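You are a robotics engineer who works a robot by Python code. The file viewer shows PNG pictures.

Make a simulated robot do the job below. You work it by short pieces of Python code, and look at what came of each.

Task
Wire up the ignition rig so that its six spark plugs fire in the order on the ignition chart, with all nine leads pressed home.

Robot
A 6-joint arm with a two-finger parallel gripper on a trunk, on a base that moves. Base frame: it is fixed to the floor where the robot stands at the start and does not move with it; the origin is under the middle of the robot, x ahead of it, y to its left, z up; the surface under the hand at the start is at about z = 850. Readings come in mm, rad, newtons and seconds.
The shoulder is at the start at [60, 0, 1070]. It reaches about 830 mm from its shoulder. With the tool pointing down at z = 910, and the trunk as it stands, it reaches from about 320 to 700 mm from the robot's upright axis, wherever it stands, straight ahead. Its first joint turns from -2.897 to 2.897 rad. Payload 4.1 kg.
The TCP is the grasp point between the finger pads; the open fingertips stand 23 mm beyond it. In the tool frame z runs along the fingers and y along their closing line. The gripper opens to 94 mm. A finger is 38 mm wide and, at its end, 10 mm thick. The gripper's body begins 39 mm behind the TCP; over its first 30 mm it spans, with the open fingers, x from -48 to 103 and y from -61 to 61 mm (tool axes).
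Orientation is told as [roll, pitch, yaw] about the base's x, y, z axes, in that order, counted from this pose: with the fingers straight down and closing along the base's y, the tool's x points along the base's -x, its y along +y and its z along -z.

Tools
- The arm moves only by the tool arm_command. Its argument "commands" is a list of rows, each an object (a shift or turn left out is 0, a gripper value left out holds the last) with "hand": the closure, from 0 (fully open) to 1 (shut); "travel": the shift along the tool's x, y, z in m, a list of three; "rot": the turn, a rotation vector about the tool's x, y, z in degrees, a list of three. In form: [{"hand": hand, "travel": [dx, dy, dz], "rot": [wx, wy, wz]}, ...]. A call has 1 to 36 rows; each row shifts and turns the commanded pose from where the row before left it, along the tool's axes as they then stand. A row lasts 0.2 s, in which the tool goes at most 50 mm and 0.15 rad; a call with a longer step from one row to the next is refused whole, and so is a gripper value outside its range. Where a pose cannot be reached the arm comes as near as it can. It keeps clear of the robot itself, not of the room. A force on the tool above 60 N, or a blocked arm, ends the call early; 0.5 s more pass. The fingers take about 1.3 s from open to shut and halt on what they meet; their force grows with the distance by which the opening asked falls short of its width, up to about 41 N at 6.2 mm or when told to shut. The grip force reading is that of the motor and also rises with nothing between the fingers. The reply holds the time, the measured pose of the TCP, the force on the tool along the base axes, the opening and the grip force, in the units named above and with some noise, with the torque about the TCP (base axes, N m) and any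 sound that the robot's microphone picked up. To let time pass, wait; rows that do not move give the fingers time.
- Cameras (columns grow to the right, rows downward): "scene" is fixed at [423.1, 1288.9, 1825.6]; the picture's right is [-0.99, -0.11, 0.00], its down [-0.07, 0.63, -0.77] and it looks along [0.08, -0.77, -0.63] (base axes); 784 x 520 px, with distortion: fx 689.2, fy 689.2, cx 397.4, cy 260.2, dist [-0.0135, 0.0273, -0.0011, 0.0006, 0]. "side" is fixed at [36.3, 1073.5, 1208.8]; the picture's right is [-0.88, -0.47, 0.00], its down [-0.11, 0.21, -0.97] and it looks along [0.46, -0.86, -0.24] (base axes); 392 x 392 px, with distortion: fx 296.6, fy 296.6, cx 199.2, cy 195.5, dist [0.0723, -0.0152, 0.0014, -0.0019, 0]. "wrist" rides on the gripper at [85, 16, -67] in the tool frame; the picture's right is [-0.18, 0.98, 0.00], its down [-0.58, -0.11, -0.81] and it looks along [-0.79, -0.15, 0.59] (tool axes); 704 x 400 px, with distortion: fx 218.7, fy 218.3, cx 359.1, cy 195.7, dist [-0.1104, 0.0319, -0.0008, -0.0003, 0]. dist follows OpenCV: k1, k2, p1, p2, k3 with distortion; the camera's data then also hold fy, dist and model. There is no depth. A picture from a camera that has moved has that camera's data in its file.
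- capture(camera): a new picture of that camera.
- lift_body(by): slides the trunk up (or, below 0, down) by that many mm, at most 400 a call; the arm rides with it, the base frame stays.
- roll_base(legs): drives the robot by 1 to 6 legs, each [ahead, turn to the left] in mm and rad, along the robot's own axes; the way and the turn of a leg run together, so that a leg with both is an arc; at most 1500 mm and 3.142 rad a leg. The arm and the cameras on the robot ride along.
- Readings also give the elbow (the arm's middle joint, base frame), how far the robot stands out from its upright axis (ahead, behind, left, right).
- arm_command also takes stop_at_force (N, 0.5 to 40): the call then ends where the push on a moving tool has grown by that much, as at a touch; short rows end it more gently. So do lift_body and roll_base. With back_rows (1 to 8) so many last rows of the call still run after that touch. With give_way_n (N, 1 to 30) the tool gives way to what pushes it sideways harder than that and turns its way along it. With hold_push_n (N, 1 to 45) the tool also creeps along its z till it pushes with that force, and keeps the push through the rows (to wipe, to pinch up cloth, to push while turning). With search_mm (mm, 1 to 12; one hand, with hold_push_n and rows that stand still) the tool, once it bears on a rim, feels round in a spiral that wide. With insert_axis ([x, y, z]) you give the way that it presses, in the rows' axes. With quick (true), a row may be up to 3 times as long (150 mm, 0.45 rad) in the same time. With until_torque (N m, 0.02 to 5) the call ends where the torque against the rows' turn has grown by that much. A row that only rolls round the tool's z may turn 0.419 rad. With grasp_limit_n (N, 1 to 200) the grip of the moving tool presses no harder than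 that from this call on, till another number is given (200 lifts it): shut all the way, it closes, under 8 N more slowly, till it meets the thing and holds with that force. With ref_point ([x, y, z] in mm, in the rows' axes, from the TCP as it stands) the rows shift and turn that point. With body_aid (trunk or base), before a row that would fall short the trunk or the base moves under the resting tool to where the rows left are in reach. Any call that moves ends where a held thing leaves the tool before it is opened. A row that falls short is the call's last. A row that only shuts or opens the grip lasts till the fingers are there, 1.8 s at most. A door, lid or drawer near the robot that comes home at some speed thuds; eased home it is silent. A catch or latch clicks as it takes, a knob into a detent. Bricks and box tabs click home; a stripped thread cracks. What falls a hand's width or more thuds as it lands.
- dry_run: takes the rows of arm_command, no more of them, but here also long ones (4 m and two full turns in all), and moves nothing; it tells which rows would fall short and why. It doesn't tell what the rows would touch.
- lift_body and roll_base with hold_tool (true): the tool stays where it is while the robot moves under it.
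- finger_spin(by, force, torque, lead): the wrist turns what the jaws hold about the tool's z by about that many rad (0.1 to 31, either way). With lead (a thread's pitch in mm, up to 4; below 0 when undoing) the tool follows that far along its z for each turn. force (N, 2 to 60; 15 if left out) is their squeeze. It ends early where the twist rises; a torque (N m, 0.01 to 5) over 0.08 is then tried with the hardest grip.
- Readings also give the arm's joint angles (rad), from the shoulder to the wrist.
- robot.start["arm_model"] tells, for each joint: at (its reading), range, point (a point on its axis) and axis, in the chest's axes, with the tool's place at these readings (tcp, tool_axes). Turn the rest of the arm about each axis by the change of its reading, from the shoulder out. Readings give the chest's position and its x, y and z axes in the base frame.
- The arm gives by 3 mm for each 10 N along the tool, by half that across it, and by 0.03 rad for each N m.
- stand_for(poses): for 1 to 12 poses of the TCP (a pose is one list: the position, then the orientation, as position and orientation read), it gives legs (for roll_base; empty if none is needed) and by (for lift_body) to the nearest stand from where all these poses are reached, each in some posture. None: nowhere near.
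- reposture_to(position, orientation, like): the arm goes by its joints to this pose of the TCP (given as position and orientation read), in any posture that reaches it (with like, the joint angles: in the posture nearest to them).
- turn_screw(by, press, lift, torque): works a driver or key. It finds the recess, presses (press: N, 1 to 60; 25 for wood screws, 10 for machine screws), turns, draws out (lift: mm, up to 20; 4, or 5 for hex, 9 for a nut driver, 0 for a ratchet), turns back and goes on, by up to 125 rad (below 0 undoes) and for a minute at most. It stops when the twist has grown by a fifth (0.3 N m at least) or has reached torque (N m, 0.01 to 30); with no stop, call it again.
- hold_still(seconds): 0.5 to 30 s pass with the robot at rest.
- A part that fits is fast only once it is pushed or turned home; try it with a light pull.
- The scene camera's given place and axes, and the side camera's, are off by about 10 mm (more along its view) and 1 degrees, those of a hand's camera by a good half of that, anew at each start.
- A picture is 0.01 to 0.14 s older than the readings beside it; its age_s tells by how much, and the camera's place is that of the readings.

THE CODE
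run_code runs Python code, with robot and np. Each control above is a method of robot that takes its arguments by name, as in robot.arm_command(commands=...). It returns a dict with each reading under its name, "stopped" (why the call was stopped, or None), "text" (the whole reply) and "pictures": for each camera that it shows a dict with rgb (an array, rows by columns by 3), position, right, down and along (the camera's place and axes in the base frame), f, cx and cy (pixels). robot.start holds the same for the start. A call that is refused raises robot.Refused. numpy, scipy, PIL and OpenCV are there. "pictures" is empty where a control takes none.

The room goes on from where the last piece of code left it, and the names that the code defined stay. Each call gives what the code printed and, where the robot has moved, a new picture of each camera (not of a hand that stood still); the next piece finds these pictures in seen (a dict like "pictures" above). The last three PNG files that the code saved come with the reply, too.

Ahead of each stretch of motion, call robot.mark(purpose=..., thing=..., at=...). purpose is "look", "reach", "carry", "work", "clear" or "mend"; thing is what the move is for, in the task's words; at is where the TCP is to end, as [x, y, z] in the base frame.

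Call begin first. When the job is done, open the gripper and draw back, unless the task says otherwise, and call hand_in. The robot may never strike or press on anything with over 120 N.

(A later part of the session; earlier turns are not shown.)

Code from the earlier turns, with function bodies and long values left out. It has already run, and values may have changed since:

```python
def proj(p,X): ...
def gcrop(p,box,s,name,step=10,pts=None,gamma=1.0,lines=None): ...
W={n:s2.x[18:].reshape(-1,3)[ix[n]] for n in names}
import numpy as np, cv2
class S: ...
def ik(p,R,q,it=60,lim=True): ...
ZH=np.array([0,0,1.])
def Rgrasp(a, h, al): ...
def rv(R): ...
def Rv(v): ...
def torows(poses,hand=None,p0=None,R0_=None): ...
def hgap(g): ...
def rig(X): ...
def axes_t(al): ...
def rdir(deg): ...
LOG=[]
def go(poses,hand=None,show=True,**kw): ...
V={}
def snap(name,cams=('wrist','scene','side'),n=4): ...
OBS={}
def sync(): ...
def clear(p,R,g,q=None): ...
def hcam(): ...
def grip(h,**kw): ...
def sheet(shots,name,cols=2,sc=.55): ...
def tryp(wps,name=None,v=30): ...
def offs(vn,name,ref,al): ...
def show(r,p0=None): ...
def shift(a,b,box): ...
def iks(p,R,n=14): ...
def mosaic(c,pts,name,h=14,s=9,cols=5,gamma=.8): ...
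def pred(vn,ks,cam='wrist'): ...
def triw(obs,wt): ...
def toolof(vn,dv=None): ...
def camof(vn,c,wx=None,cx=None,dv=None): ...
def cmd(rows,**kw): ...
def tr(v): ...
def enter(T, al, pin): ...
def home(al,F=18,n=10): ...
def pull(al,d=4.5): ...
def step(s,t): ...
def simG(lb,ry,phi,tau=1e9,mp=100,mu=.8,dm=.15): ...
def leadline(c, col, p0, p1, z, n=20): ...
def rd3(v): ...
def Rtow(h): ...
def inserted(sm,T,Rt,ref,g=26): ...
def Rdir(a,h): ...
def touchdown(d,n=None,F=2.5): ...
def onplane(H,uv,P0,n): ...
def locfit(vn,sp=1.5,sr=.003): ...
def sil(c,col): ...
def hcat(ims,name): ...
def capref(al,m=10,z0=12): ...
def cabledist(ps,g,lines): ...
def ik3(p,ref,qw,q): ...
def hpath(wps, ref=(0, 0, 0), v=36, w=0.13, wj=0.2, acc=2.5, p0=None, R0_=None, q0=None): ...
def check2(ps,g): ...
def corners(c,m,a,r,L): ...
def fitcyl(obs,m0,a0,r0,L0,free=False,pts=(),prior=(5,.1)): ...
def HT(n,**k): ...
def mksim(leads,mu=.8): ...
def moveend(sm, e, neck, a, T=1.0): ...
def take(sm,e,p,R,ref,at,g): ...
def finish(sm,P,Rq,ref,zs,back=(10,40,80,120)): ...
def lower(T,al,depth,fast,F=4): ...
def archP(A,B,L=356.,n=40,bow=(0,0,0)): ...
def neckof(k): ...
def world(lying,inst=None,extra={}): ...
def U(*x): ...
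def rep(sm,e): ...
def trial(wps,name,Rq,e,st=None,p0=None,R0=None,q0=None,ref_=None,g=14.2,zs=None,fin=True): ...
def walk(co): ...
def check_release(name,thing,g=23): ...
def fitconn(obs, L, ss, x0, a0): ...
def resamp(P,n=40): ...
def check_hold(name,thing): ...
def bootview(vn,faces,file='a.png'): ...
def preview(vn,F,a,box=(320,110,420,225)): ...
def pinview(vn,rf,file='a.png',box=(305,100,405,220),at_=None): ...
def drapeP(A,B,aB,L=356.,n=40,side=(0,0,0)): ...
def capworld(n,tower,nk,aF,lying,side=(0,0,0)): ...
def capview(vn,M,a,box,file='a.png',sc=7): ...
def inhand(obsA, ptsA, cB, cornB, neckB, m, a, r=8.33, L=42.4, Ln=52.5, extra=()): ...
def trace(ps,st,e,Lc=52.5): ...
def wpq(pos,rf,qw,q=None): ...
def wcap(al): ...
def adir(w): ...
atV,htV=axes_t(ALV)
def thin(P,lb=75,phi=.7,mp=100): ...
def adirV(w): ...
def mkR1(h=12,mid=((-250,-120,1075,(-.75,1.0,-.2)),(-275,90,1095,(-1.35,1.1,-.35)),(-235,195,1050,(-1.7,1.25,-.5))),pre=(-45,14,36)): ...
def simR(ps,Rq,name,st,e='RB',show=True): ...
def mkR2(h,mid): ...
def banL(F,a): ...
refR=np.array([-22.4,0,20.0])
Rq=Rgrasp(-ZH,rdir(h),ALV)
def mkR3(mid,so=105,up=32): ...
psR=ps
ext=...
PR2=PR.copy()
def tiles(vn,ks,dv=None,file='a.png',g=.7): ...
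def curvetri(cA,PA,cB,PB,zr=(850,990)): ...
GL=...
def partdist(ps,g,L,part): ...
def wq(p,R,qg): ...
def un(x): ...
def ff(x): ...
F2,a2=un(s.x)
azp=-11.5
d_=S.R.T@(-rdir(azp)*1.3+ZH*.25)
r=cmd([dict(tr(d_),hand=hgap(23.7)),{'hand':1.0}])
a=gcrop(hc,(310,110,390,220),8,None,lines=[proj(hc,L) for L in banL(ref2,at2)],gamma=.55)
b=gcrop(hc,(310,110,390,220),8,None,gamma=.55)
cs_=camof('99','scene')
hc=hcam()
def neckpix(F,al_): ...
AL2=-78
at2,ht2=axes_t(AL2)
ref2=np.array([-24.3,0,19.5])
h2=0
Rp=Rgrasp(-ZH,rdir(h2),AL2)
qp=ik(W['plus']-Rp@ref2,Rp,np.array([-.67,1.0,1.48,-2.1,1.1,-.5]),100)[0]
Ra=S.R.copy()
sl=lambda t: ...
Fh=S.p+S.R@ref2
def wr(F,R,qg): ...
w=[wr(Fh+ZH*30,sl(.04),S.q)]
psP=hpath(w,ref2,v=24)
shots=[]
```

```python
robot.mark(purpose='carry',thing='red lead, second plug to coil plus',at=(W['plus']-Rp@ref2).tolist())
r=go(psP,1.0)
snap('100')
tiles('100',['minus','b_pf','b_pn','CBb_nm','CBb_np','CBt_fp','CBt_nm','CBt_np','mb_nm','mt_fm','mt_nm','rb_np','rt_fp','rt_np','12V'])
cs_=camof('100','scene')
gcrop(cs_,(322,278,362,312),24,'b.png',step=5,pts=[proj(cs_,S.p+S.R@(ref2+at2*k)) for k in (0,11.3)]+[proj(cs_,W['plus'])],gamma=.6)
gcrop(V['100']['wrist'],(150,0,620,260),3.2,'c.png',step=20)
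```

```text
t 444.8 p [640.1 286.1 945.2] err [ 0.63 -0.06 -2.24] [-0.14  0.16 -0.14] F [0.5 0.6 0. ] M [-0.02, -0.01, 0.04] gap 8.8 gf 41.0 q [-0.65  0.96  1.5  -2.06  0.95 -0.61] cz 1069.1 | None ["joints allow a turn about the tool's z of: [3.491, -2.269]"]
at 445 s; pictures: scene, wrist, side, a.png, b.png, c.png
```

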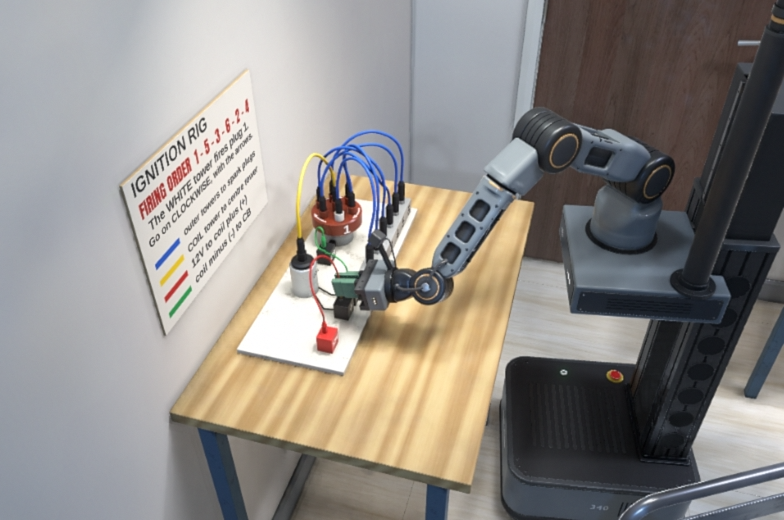

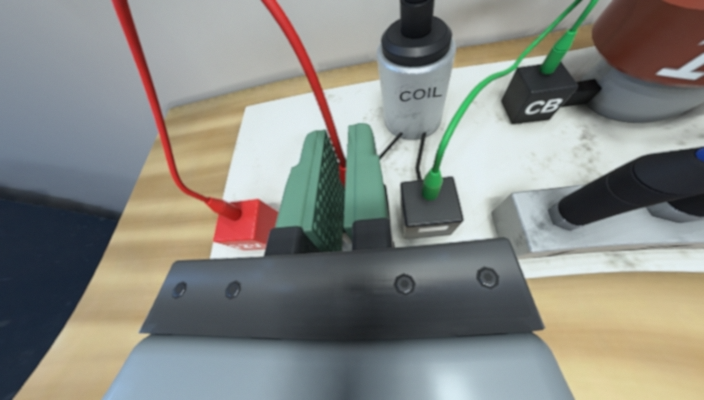

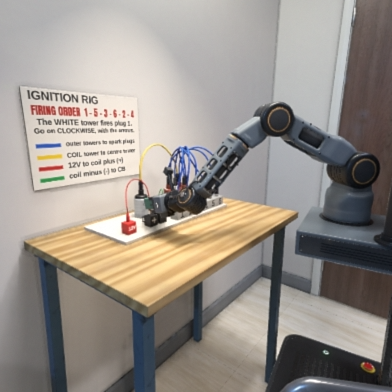

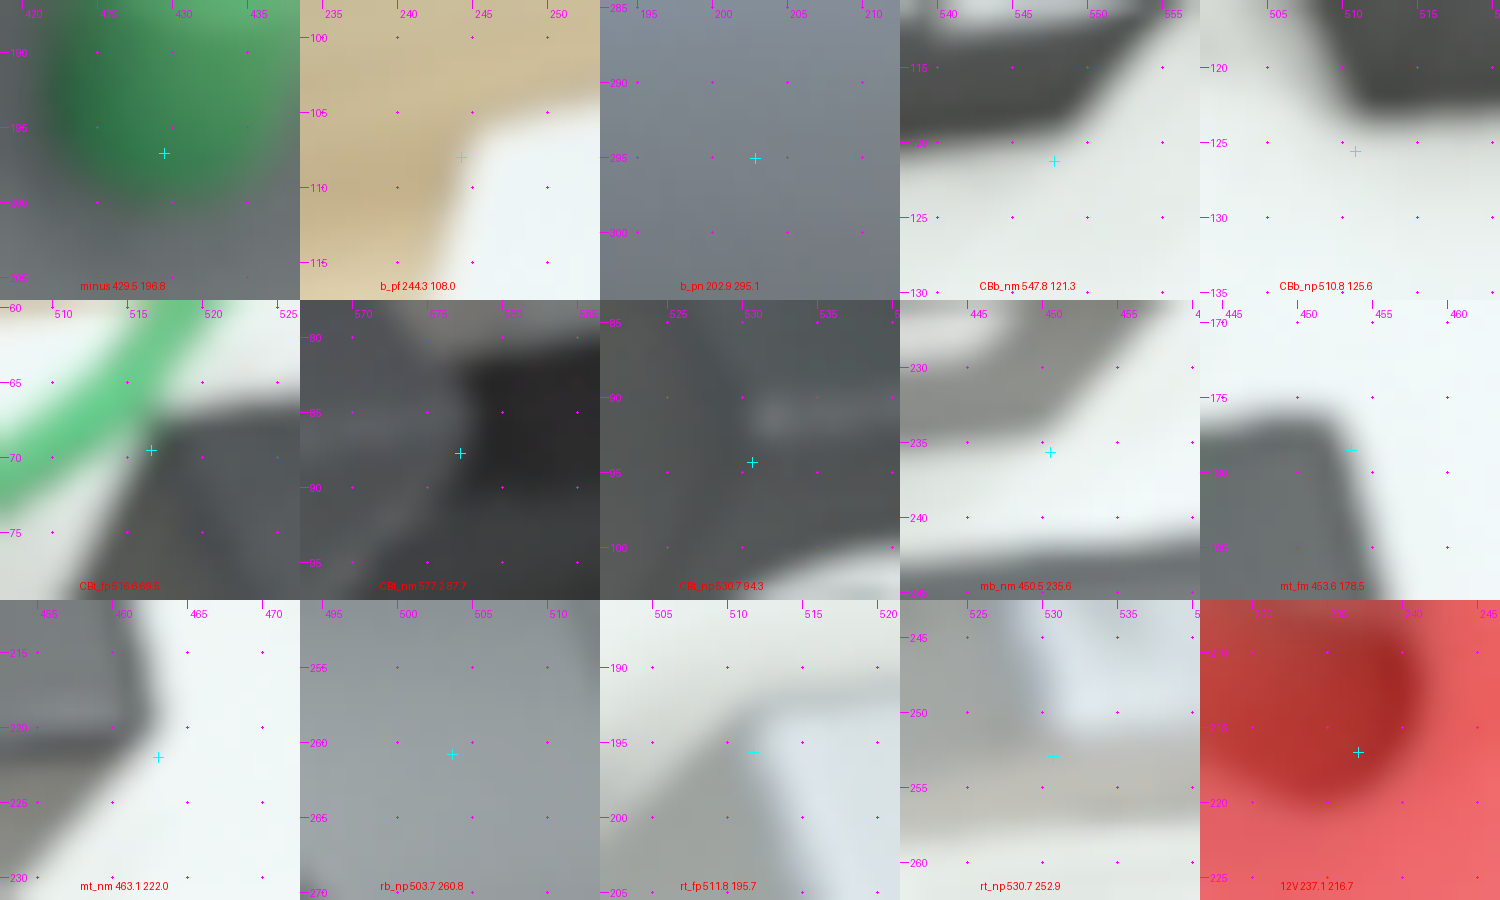

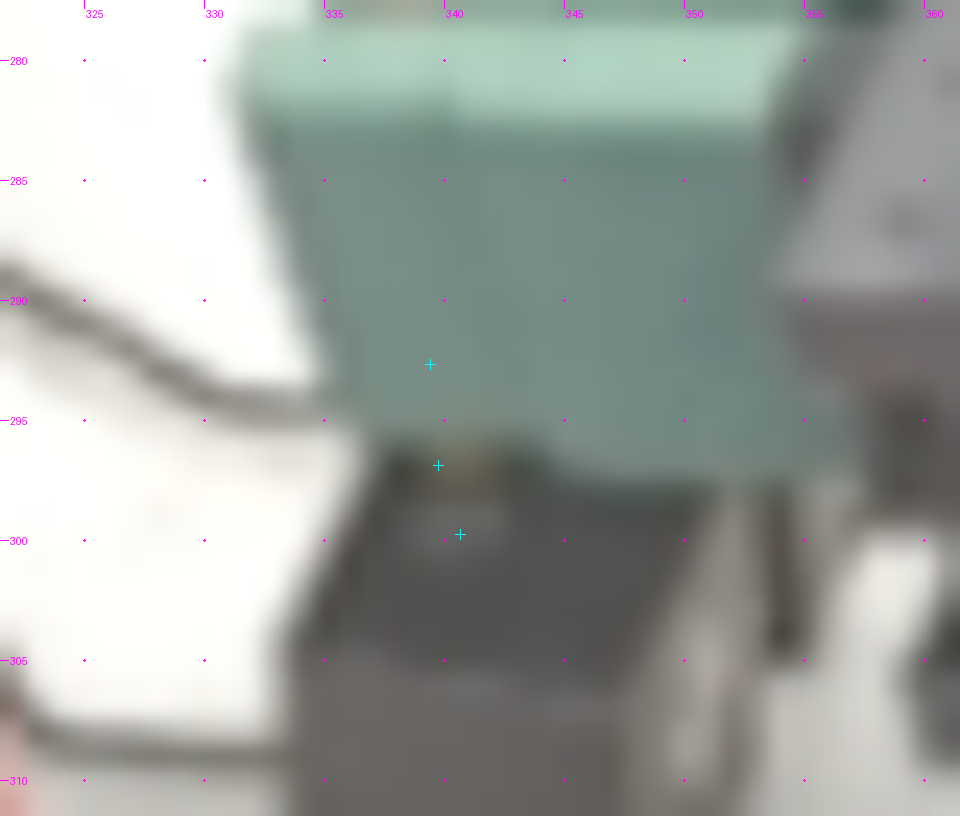

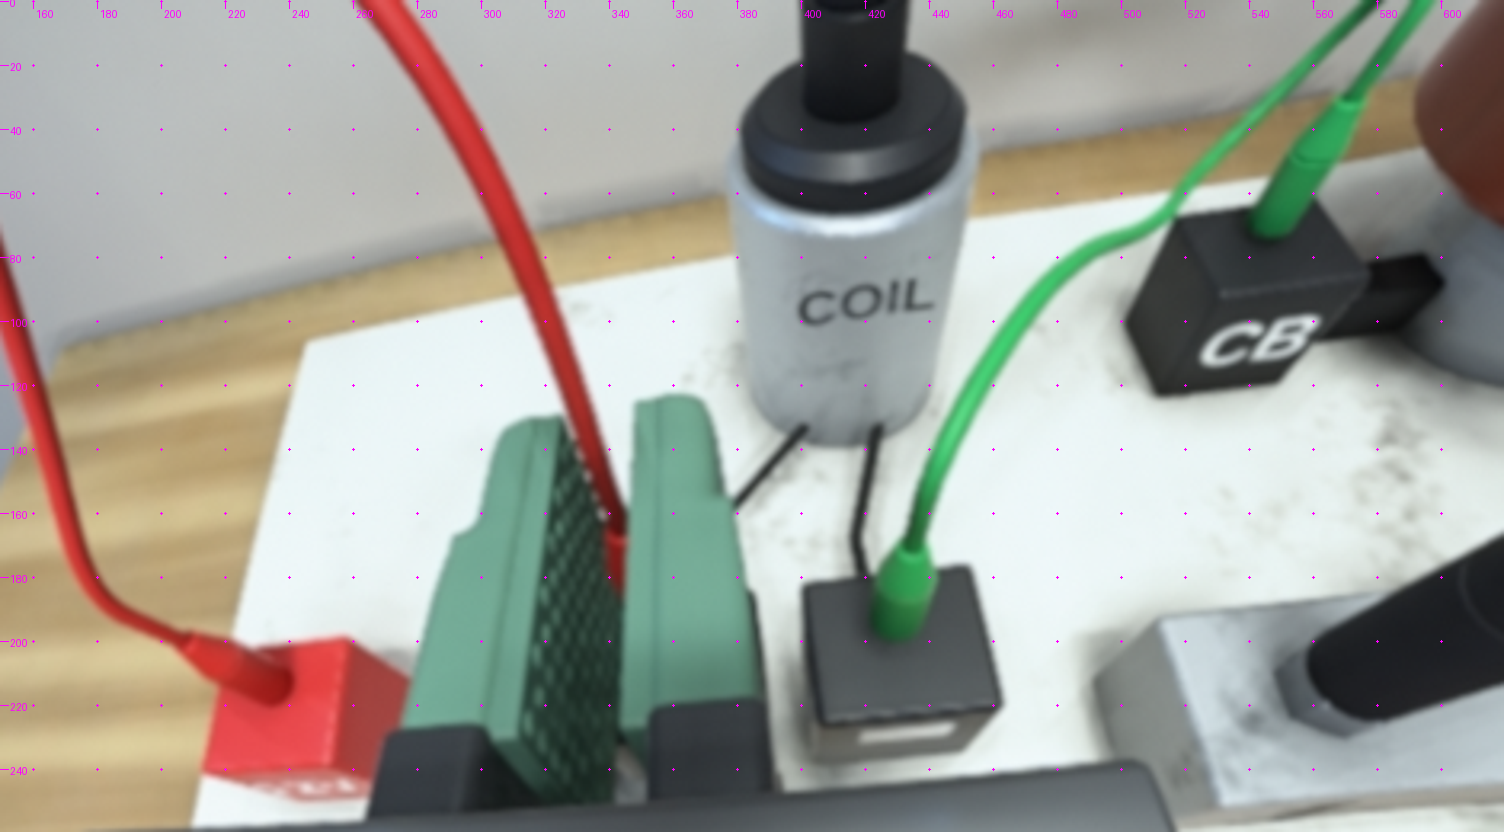

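```python
OBS[('100','wrist')]={'b_pf':(245.0,106.3,.5),'CBb_nm':(548.8,119.4,.5),'CBb_np':(510.9,123.7,.5),'CBt_fp':(516.8,67.7,.7),'CBt_nm':(578.2,85.6,.8),'CBt_np':(531.5,92,.8),'mb_nm':(450.3,234.2,.6),'mt_fm':(452.8,176.0,.5),'mt_nm':(463.1,220.2,.5),'rt_fp':(511.5,192.8,.7),'rt_np':(531,251.6,.8),'minus':(429.2,194,.9),'12V':(235.5,214,1.)}
for sp,sr in ((5,.01),(2,.003)):
    locfit('100',sp,sr); T=offs('100','plus',ref2,AL2)
    p,R=toolof('100'); print('hole - face (rig)',S.Rr.T@(W['plus']-p-R@ref2),' plug axis',S.Rr.T@R@at2)
cs_=camof('100','scene'); print(proj(cs_,p+R@(ref2+at2*11.3)),proj(cs_,W['plus']))
```

```text
dv [-1.46 -0.33 -1.43  0.12 -0.16  0.24] res [-0.5, 0.2, -0.1, 0.2, 0.4, 0.2, 0.3, -0.3, 0.2, -0.2, -0.3, 0.1, -0.1, -0.2, 0.4, 0.1, -0.5, -0.5, 0.3, 0.6, -0.1, -0.6, -0.4, 0.3, 0.5, 0.2]
plus along 17.33  toward hand 0.23  y -0.35 | tool(fit)-reading [-1.46 -0.33 -1.43]
hole - face (rig) [ -0.23   0.34 -17.33]  plug axis [ 0. -0. -1.]
dv [-1.32 -0.19 -1.26  0.1  -0.06  0.18] res [-0.7, 0.2, -0.3, 0.2, 0.3, 0.2, 0.3, -0.3, 0.0, -0.2, -0.3, 0.1, -0.0, -0.2, 0.5, 0.2, -0.4, -0.4, 0.3, 0.7, -0.2, -0.7, -0.2, 0.4, 0.6, 0.3]
plus along 17.47  toward hand 0.27  y -0.24 | tool(fit)-reading [-1.32 -0.19 -1.26]
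hole - face (rig) [ -0.3    0.22 -17.47]  plug axis [-0. -0. -1.]
[340.43 297.4 ] [340.68 299.79]
at 445 s; pictures: none, as the robot has not moved
```

```python
al=AL2
T=at2*17.4+ht2*0.2+np.array([0,-.3,0])
robot.mark(purpose='work',thing='red lead into coil plus',at=(S.p+S.R@T).tolist())
r=enter(T,al,11.3)
```

```text
t 447.3 moved [  0.38   0.77 -12.1 ] F [-0.82 -2.98 -0.2 ] M [-0.11 -0.02 -0.06] gap 8.8 ["stopped in row 10: the force on the tool changed by as much as was asked; the commanded pose now lies on the row's line, as far along as the tool got"]
left to home 5.3
at 447 s; pictures: scene, wrist, side
```

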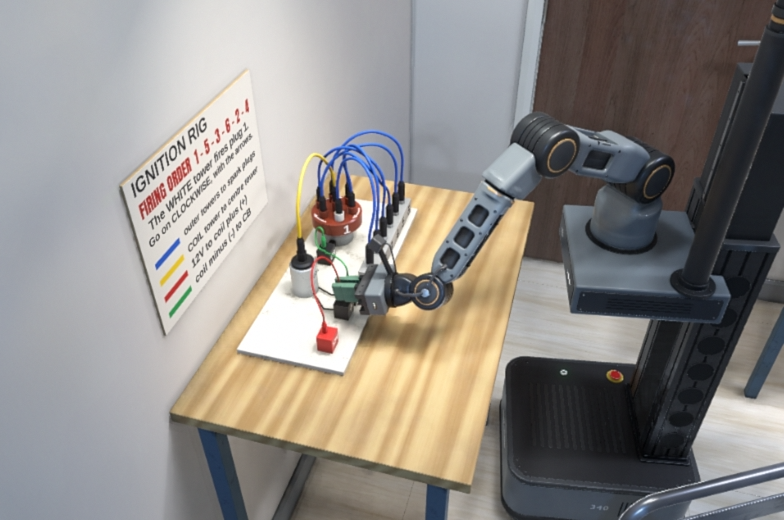

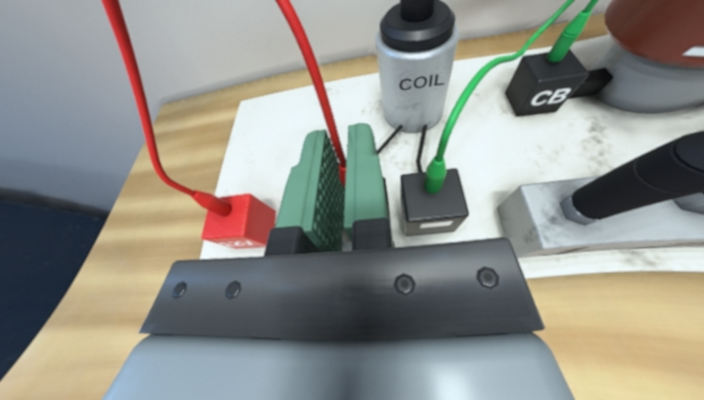

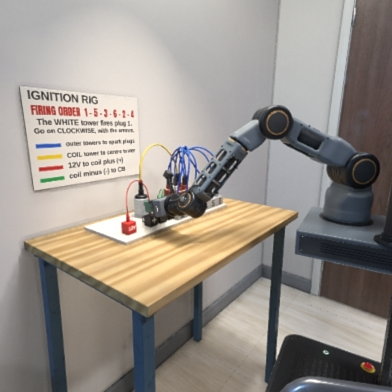

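```python
robot.mark(purpose='work',thing='red lead into coil plus',at=(S.p-ZH*5.3).tolist())
dn=S.R.T@(-ZH); side=S.R.T@rd3([0,-1,0])
p0=S.p.copy()
r=cmd([tr(dn*1.3+side*.3)]*2+[tr(dn*1.3)]*11,stop_at_force=22); print('left',5.3+(S.p-p0)[2]); print(r['text'])
```

```text
t 450.1 moved [-1.77 -0.91 -5.6 ] F [-1.74 -4.14 21.6 ] M [-0.14 -0.29 -0.07] gap 8.8 ['heard: snap']
left -0.3000000000000229
t: 450.1
position: [638.7, 286.2, 927.5]
orientation: [-0.005, 1.387, 2.965]
wrist_force: [-2.4, -3.8, 21.6]
moment: [-0.19, -0.26, -0.07]
finger_gap: 8.8
gripper_force: 40.8
joint angles: [-0.656, 1.014, 0.0, 1.475, -2.091, 0.99, -0.567]
elbow: [284.7, 177.0, 1203.1]
joints allow a turn about the tool's z of: [3.491, -2.443]
trunk travel left (down, up): [-500.0, 90.0]
robot x, y, heading: [-0.1, -2.7, -0.0]
stands out: [668.0, 255.0, 373.0, 268.0]
chest position: [-1.5, -1.1, 1069.9]
chest axes: [[1.0, 0.0017, 0.0016], [-0.0017, 1.0, 0.0009], [-0.0016, -0.0009, 1.0]]
heard: snap
at 450 s; pictures: scene, wrist, side
```

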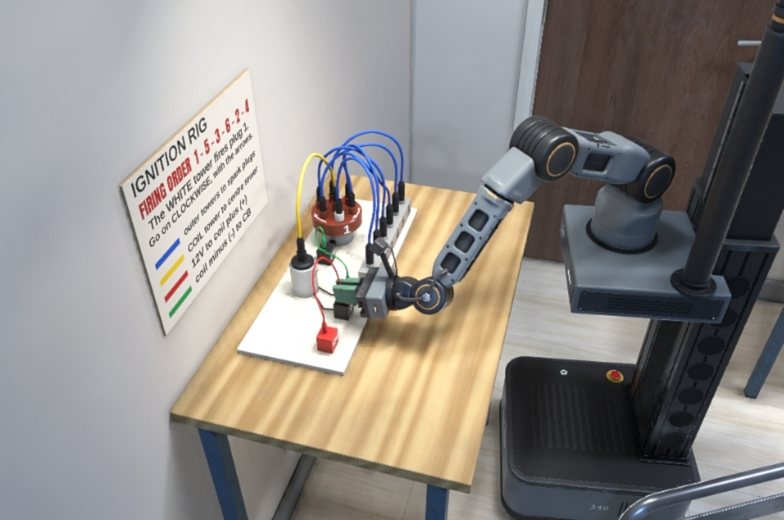

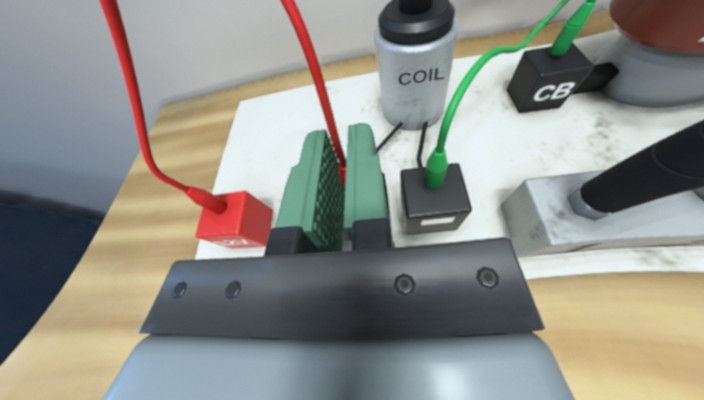

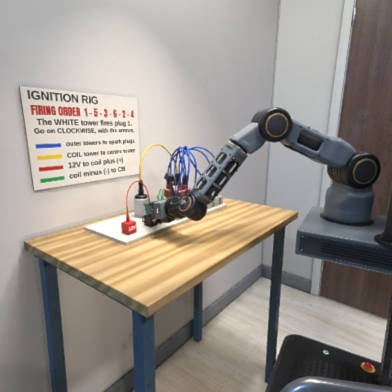

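```python
robot.mark(purpose='work',thing='red lead in coil plus (light pull check)',at=S.p.tolist())
p0=S.p.copy(); up=S.R.T@ZH
r=cmd([tr(up*3.2)]*2+[tr(up*2.5)]*2+[{},{}]); print('pull',-S.F[2],'moved',(S.p-p0)[2]); print([l for l in r['text'].split('\n') if 'mean' in l or 'heard' in l])
```

```text
t 451.4 moved [ 0.51 -0.02  1.1 ] F [ 1.73 -3.06  0.8 ] M [-0.09 -0.07 -0.02] gap 8.8 ['mean force: [-0.19, -3.64, -0.1]']
pull -0.8 moved 1.1000000000000227
['mean force: [-0.19, -3.64, -0.1]']
at 451 s; pictures: scene, wrist, side
```

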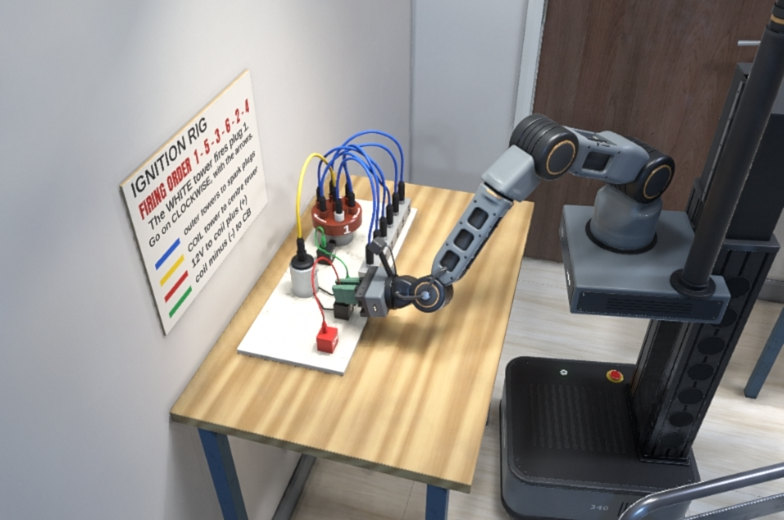

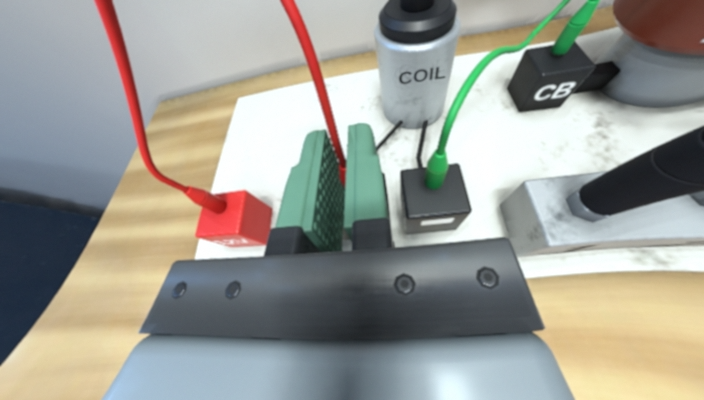

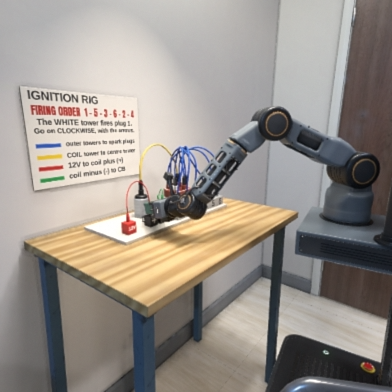

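```python
p0=S.p.copy(); up=S.R.T@ZH
r=cmd([tr(up*1.5)]*2+[{},{}]); print('pull',-S.F[2],'moved',(S.p-p0)[2]); print([l for l in r['text'].split('\n') if 'mean' in l or 'heard' in l])
```

```text
t 452.3 moved [0.3  0.05 0.3 ] F [-0.9  -2.48 -7.6 ] M [-0.11  0.1   0.  ] gap 8.8 ['mean force: [-0.2, -2.78, -6.83]']
pull 7.6 moved 0.2999999999999545
['mean force: [-0.2, -2.78, -6.83]']
at 452 s; pictures: scene, wrist, side
```

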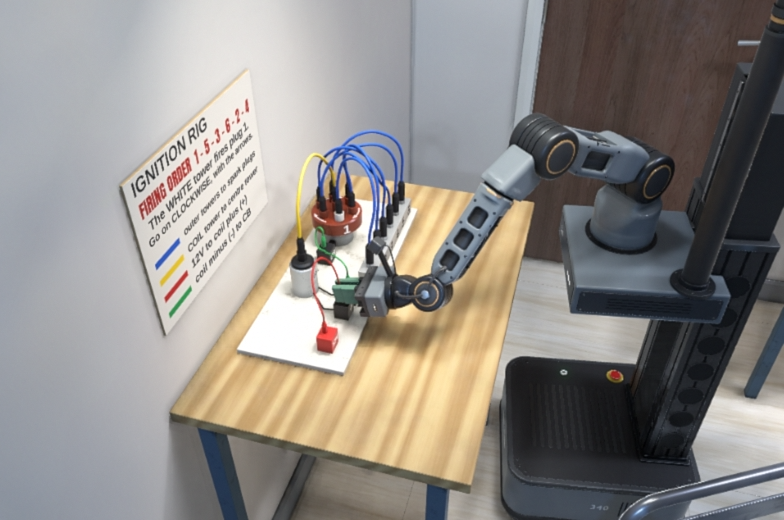

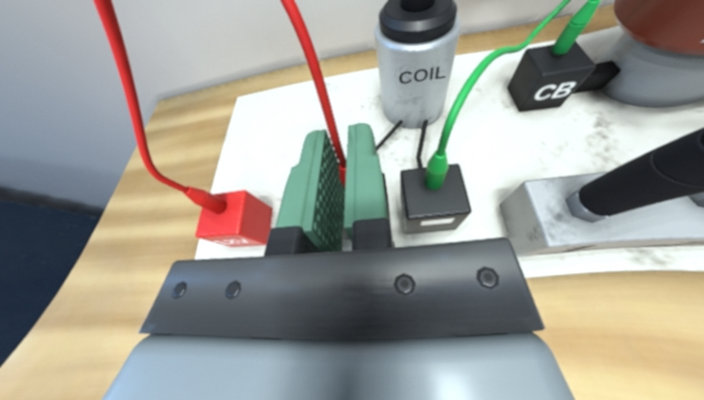

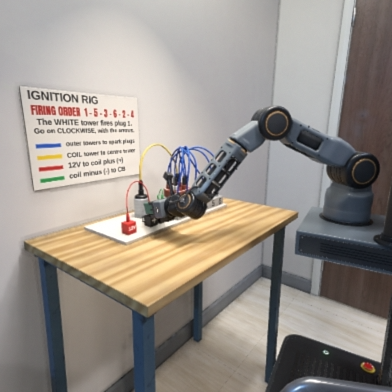

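```python
S.done.add('plus')
pe=U(-265,235,1060); Re=Rgrasp(-ZH,rdir(8),-80)
robot.mark(purpose='clear',thing='red lead in coil plus',at=pe.tolist())
grip(hgap(24)); snap('101'); sync()
qe=ik(pe,Re,S.q.copy(),100); print(qe)
ps=hpath([(S.p+rdir(0)*45+ZH*14,S.R.copy(),S.q.copy()),(pe,Re,qe[0])],(0,0,0),v=32); ok=check2(ps,24)
hs=[hgap(24)]*3+[0.0]*(len(ps)-3)
print(len(ps),[rig(p).round(0).tolist() for p,R in ps])
if ok:
    rows=torows(ps,None)
    for r_,h_ in zip(rows,hs): r_['hand']=h_
    r=cmd(rows); print(S.q)
    snap('102',n=6)
    gcrop(V['102']['scene'],(270,115,440,365),4.6,'a.png',step=0)
    gcrop(V['102']['wrist'],(200,0,704,260),3,'b.png',step=0)
    gcrop(V['101']['wrist'],(170,110,520,260),4,'c.png',step=0,gamma=.8)
```

```text
gap 23.9 gf 0.1 F [ 0.3  0.1 -1. ] p [639.6 286.3 928.9] None []
(array([-0.95,  0.53,  1.9 , -1.7 ,  1.23, -0.72]), 0.00019898708643361265)
rows 10 err 0.0 limit margin 0.67 j6 0.97 1.23 end [-0.95  0.53  1.9  -1.7   1.23 -0.72] {'finger': (6.1, 'plusplug', 0), 'body': (35.3, 'board', 0), 'cam': (109.2, 'p1', 0), 'arm': (57.8, 'table', 0)}
10 [[-112.0, 245.0, 930.0], [-129.0, 245.0, 934.0], [-155.0, 245.0, 944.0], [-178.0, 243.0, 959.0], [-200.0, 242.0, 977.0], [-219.0, 240.0, 997.0], [-236.0, 239.0, 1019.0], [-253.0, 237.0, 1041.0], [-262.0, 235.0, 1055.0], [-265.0, 235.0, 1060.0]]
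t 456.2 moved [-159.33  -10.05  132.8 ] F [-0.12  0.08  0.1 ] M [ 0.02  0.01 -0.01] gap 93.9 []
[-0.95  0.52  1.91 -1.71  1.23 -0.71]
at 456 s; pictures: scene, wrist, side, a.png, b.png, c.png
```

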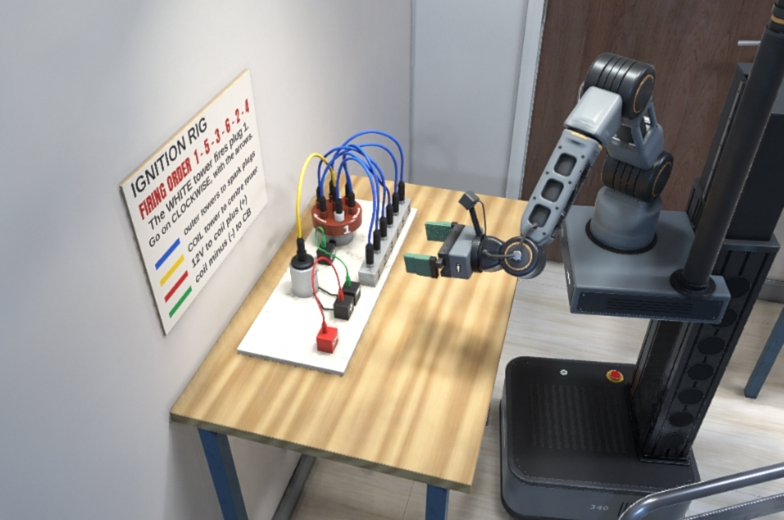

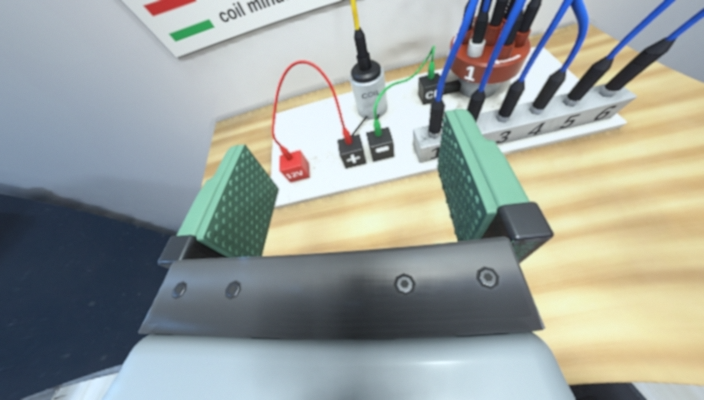

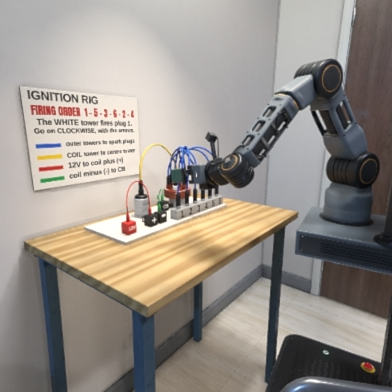

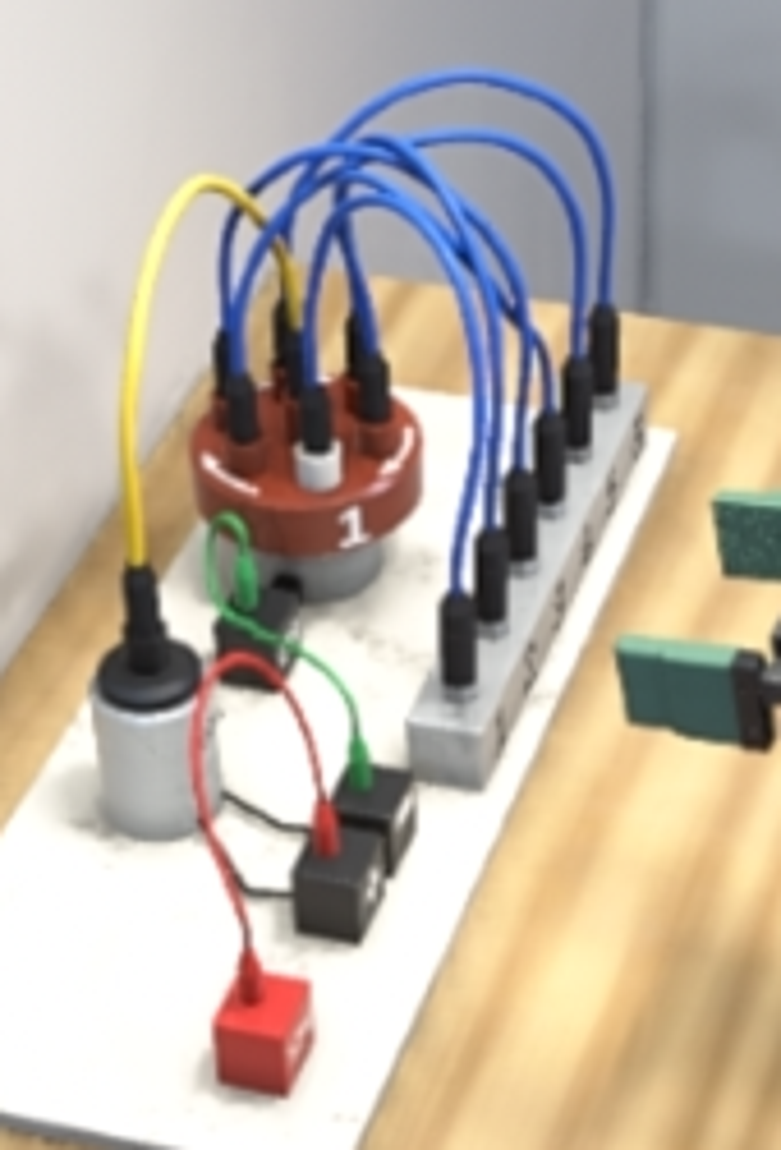

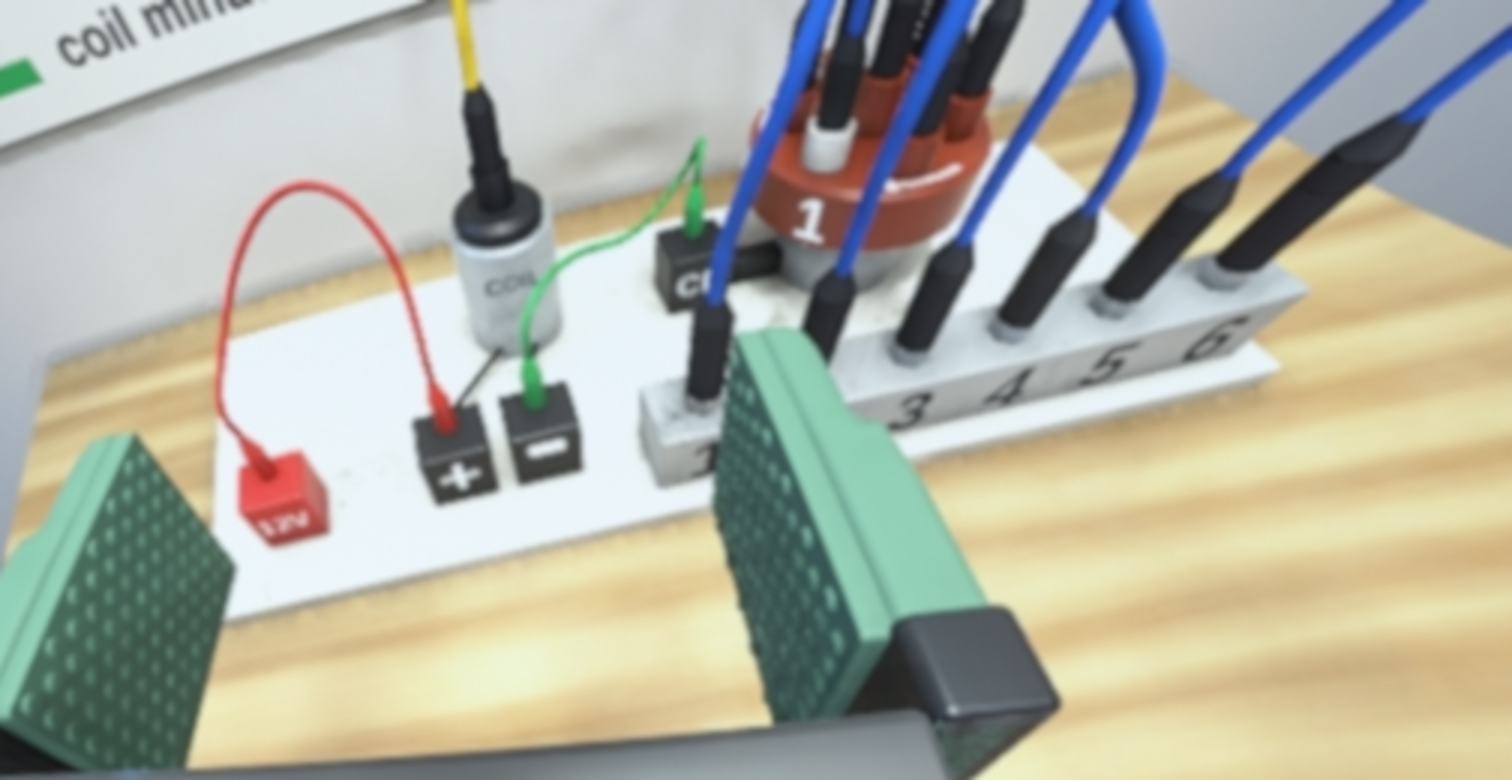

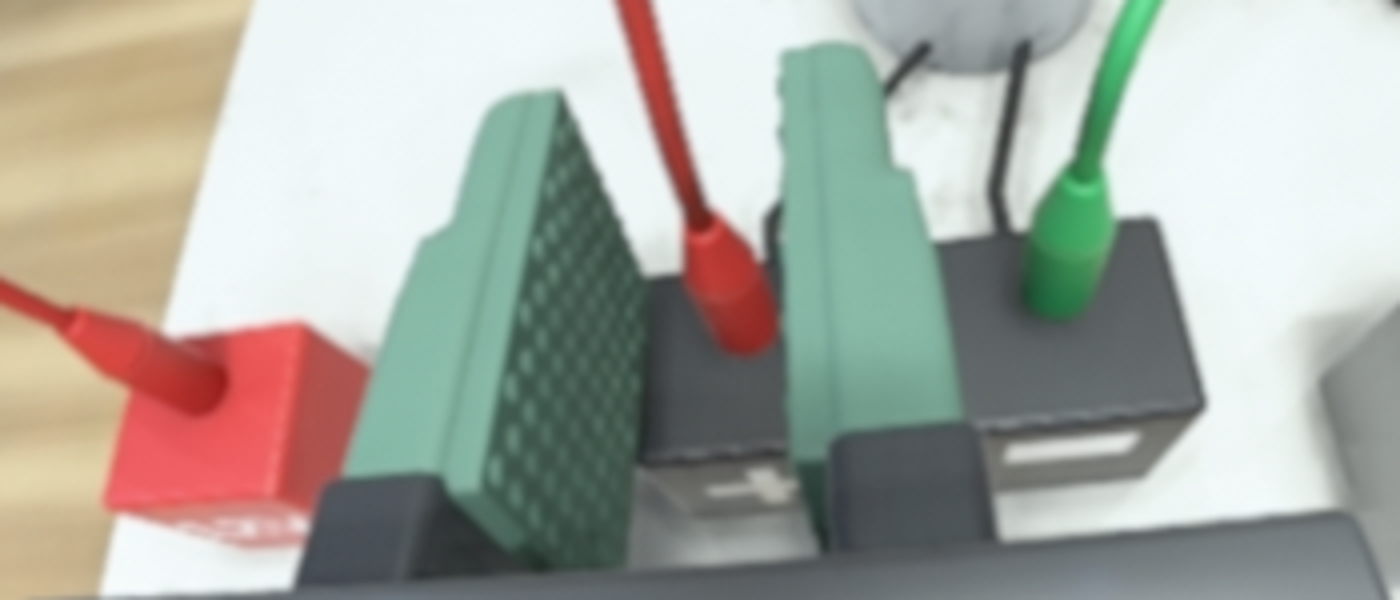

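```python
print([(r_['t'],[l for l in r_['text'].split('\n') if 'heard' in l][0]) for r_ in LOG if 'heard' in r_['text']]); print(sorted(S.done))
print('max force read',max(np.linalg.norm(r_['wrist_force']) for r_ in LOG))
cs_=camof('102','scene'); c=camof('102','wrist')
NK=[W[k]+ZH*38 for k in ('T1','T2','T3','T4','T5','T6','TC','coil')]+[W[k]+ZH*28 for k in ('12V','plus','minus','CB')]+[np.r_[W[k][:2],960] for k in ('p1','p2','p3','p4','p5','p6')]
FC=[W[k] for k in ('T1','T2','T3','T4','T5','T6','TC','coil','12V','plus','minus','CB')]
gcrop(cs_,(290,165,415,345),6.5,'a.png',step=0,pts=proj(cs_,np.array(NK+FC)),gamma=.7)
gcrop(c,(340,0,704,150),4.3,'b.png',step=0,pts=proj(c,np.array(NK+FC)),gamma=.7)
gcrop(V['102']['side'],(110,135,240,245),9,'c.png',step=0)
```

```text
[(54.2, 'heard: snap'), (78.8, 'heard: snap'), (102.7, 'heard: snap'), (123.1, 'heard: snap'), (150.9, 'heard: snap'), (170.7, 'heard: snap'), (196.6, 'heard: snap'), (216.2, 'heard: snap'), (242.8, 'heard: snap'), (262.1, 'heard: snap'), (289.2, 'heard: snap'), (305.4, 'heard: snap'), (334.4, 'heard: snap'), (354.1, 'heard: snap'), (384.5, 'heard: snap'), (400.4, 'heard: snap'), (431.3, 'heard: snap'), (450.1, 'heard: snap')]
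['12V', 'CB', 'T1', 'T2', 'T3', 'T4', 'T5', 'T6', 'TC', 'coil', 'minus', 'p1', 'p2', 'p3', 'p4', 'p5', 'p6', 'plus']
max force read 22.062638101550775
at 456 s; pictures: a.png, b.png, c.png
```

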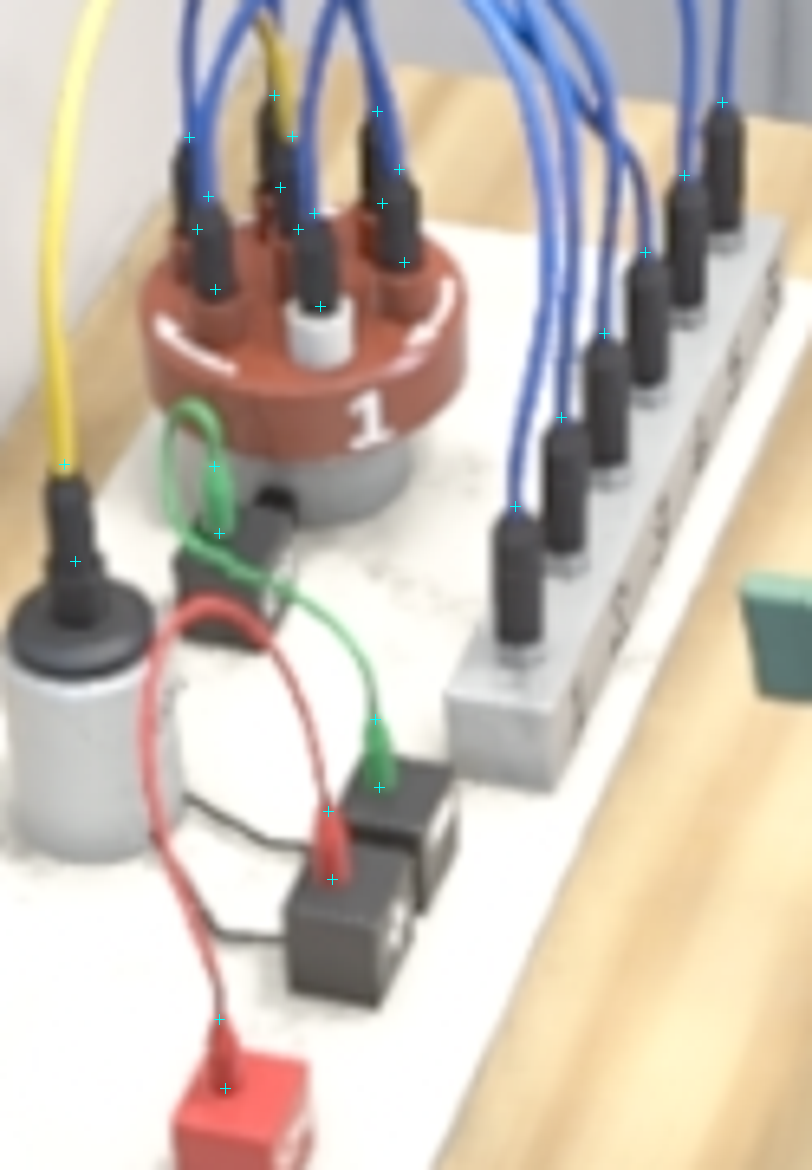

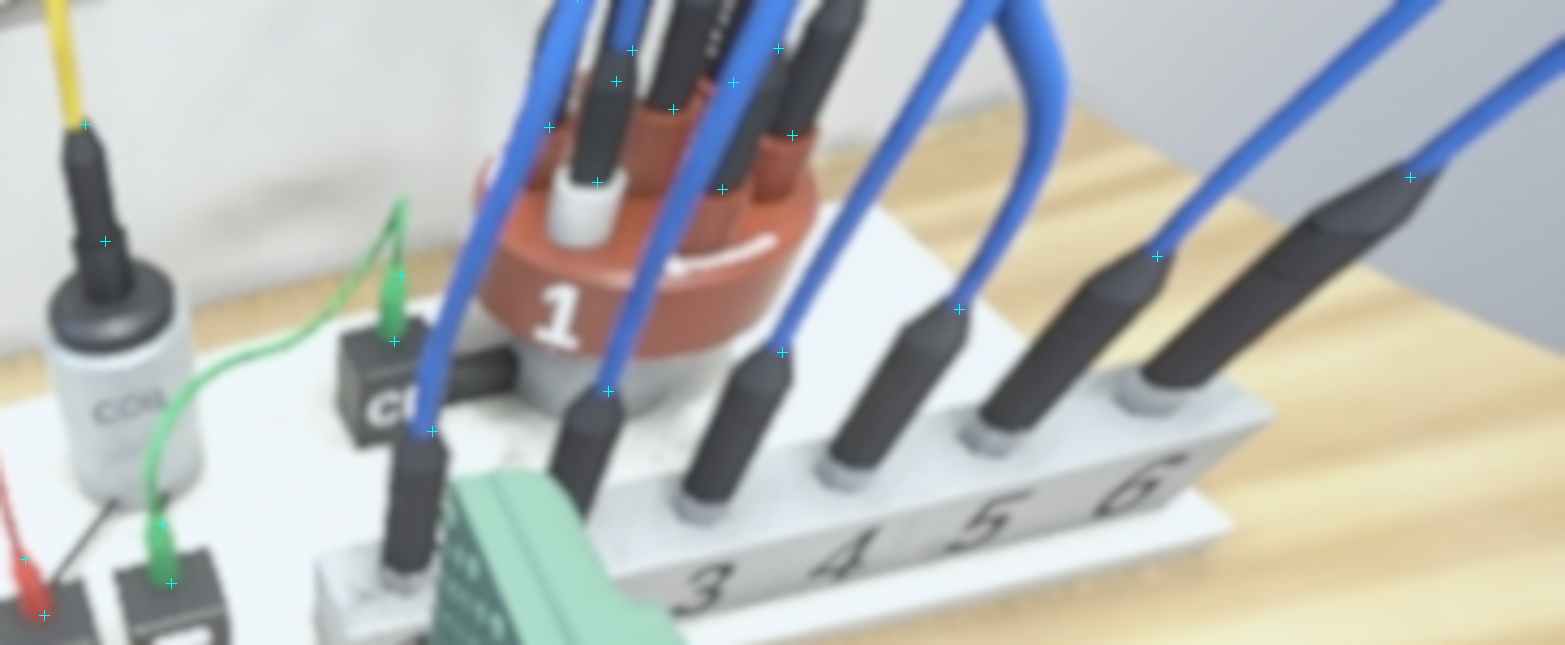

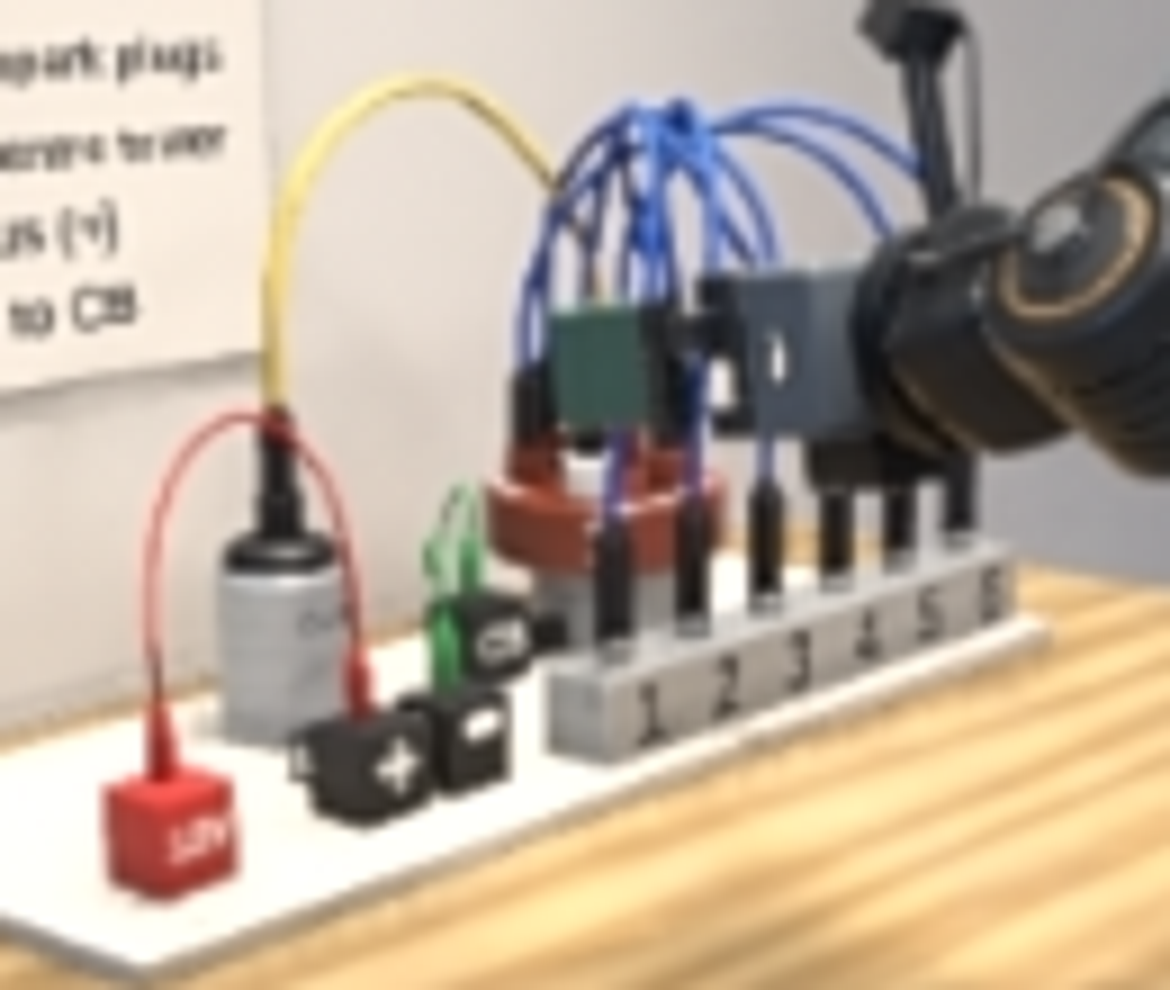

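Request:
hand_in()

```text
Handed in.
```

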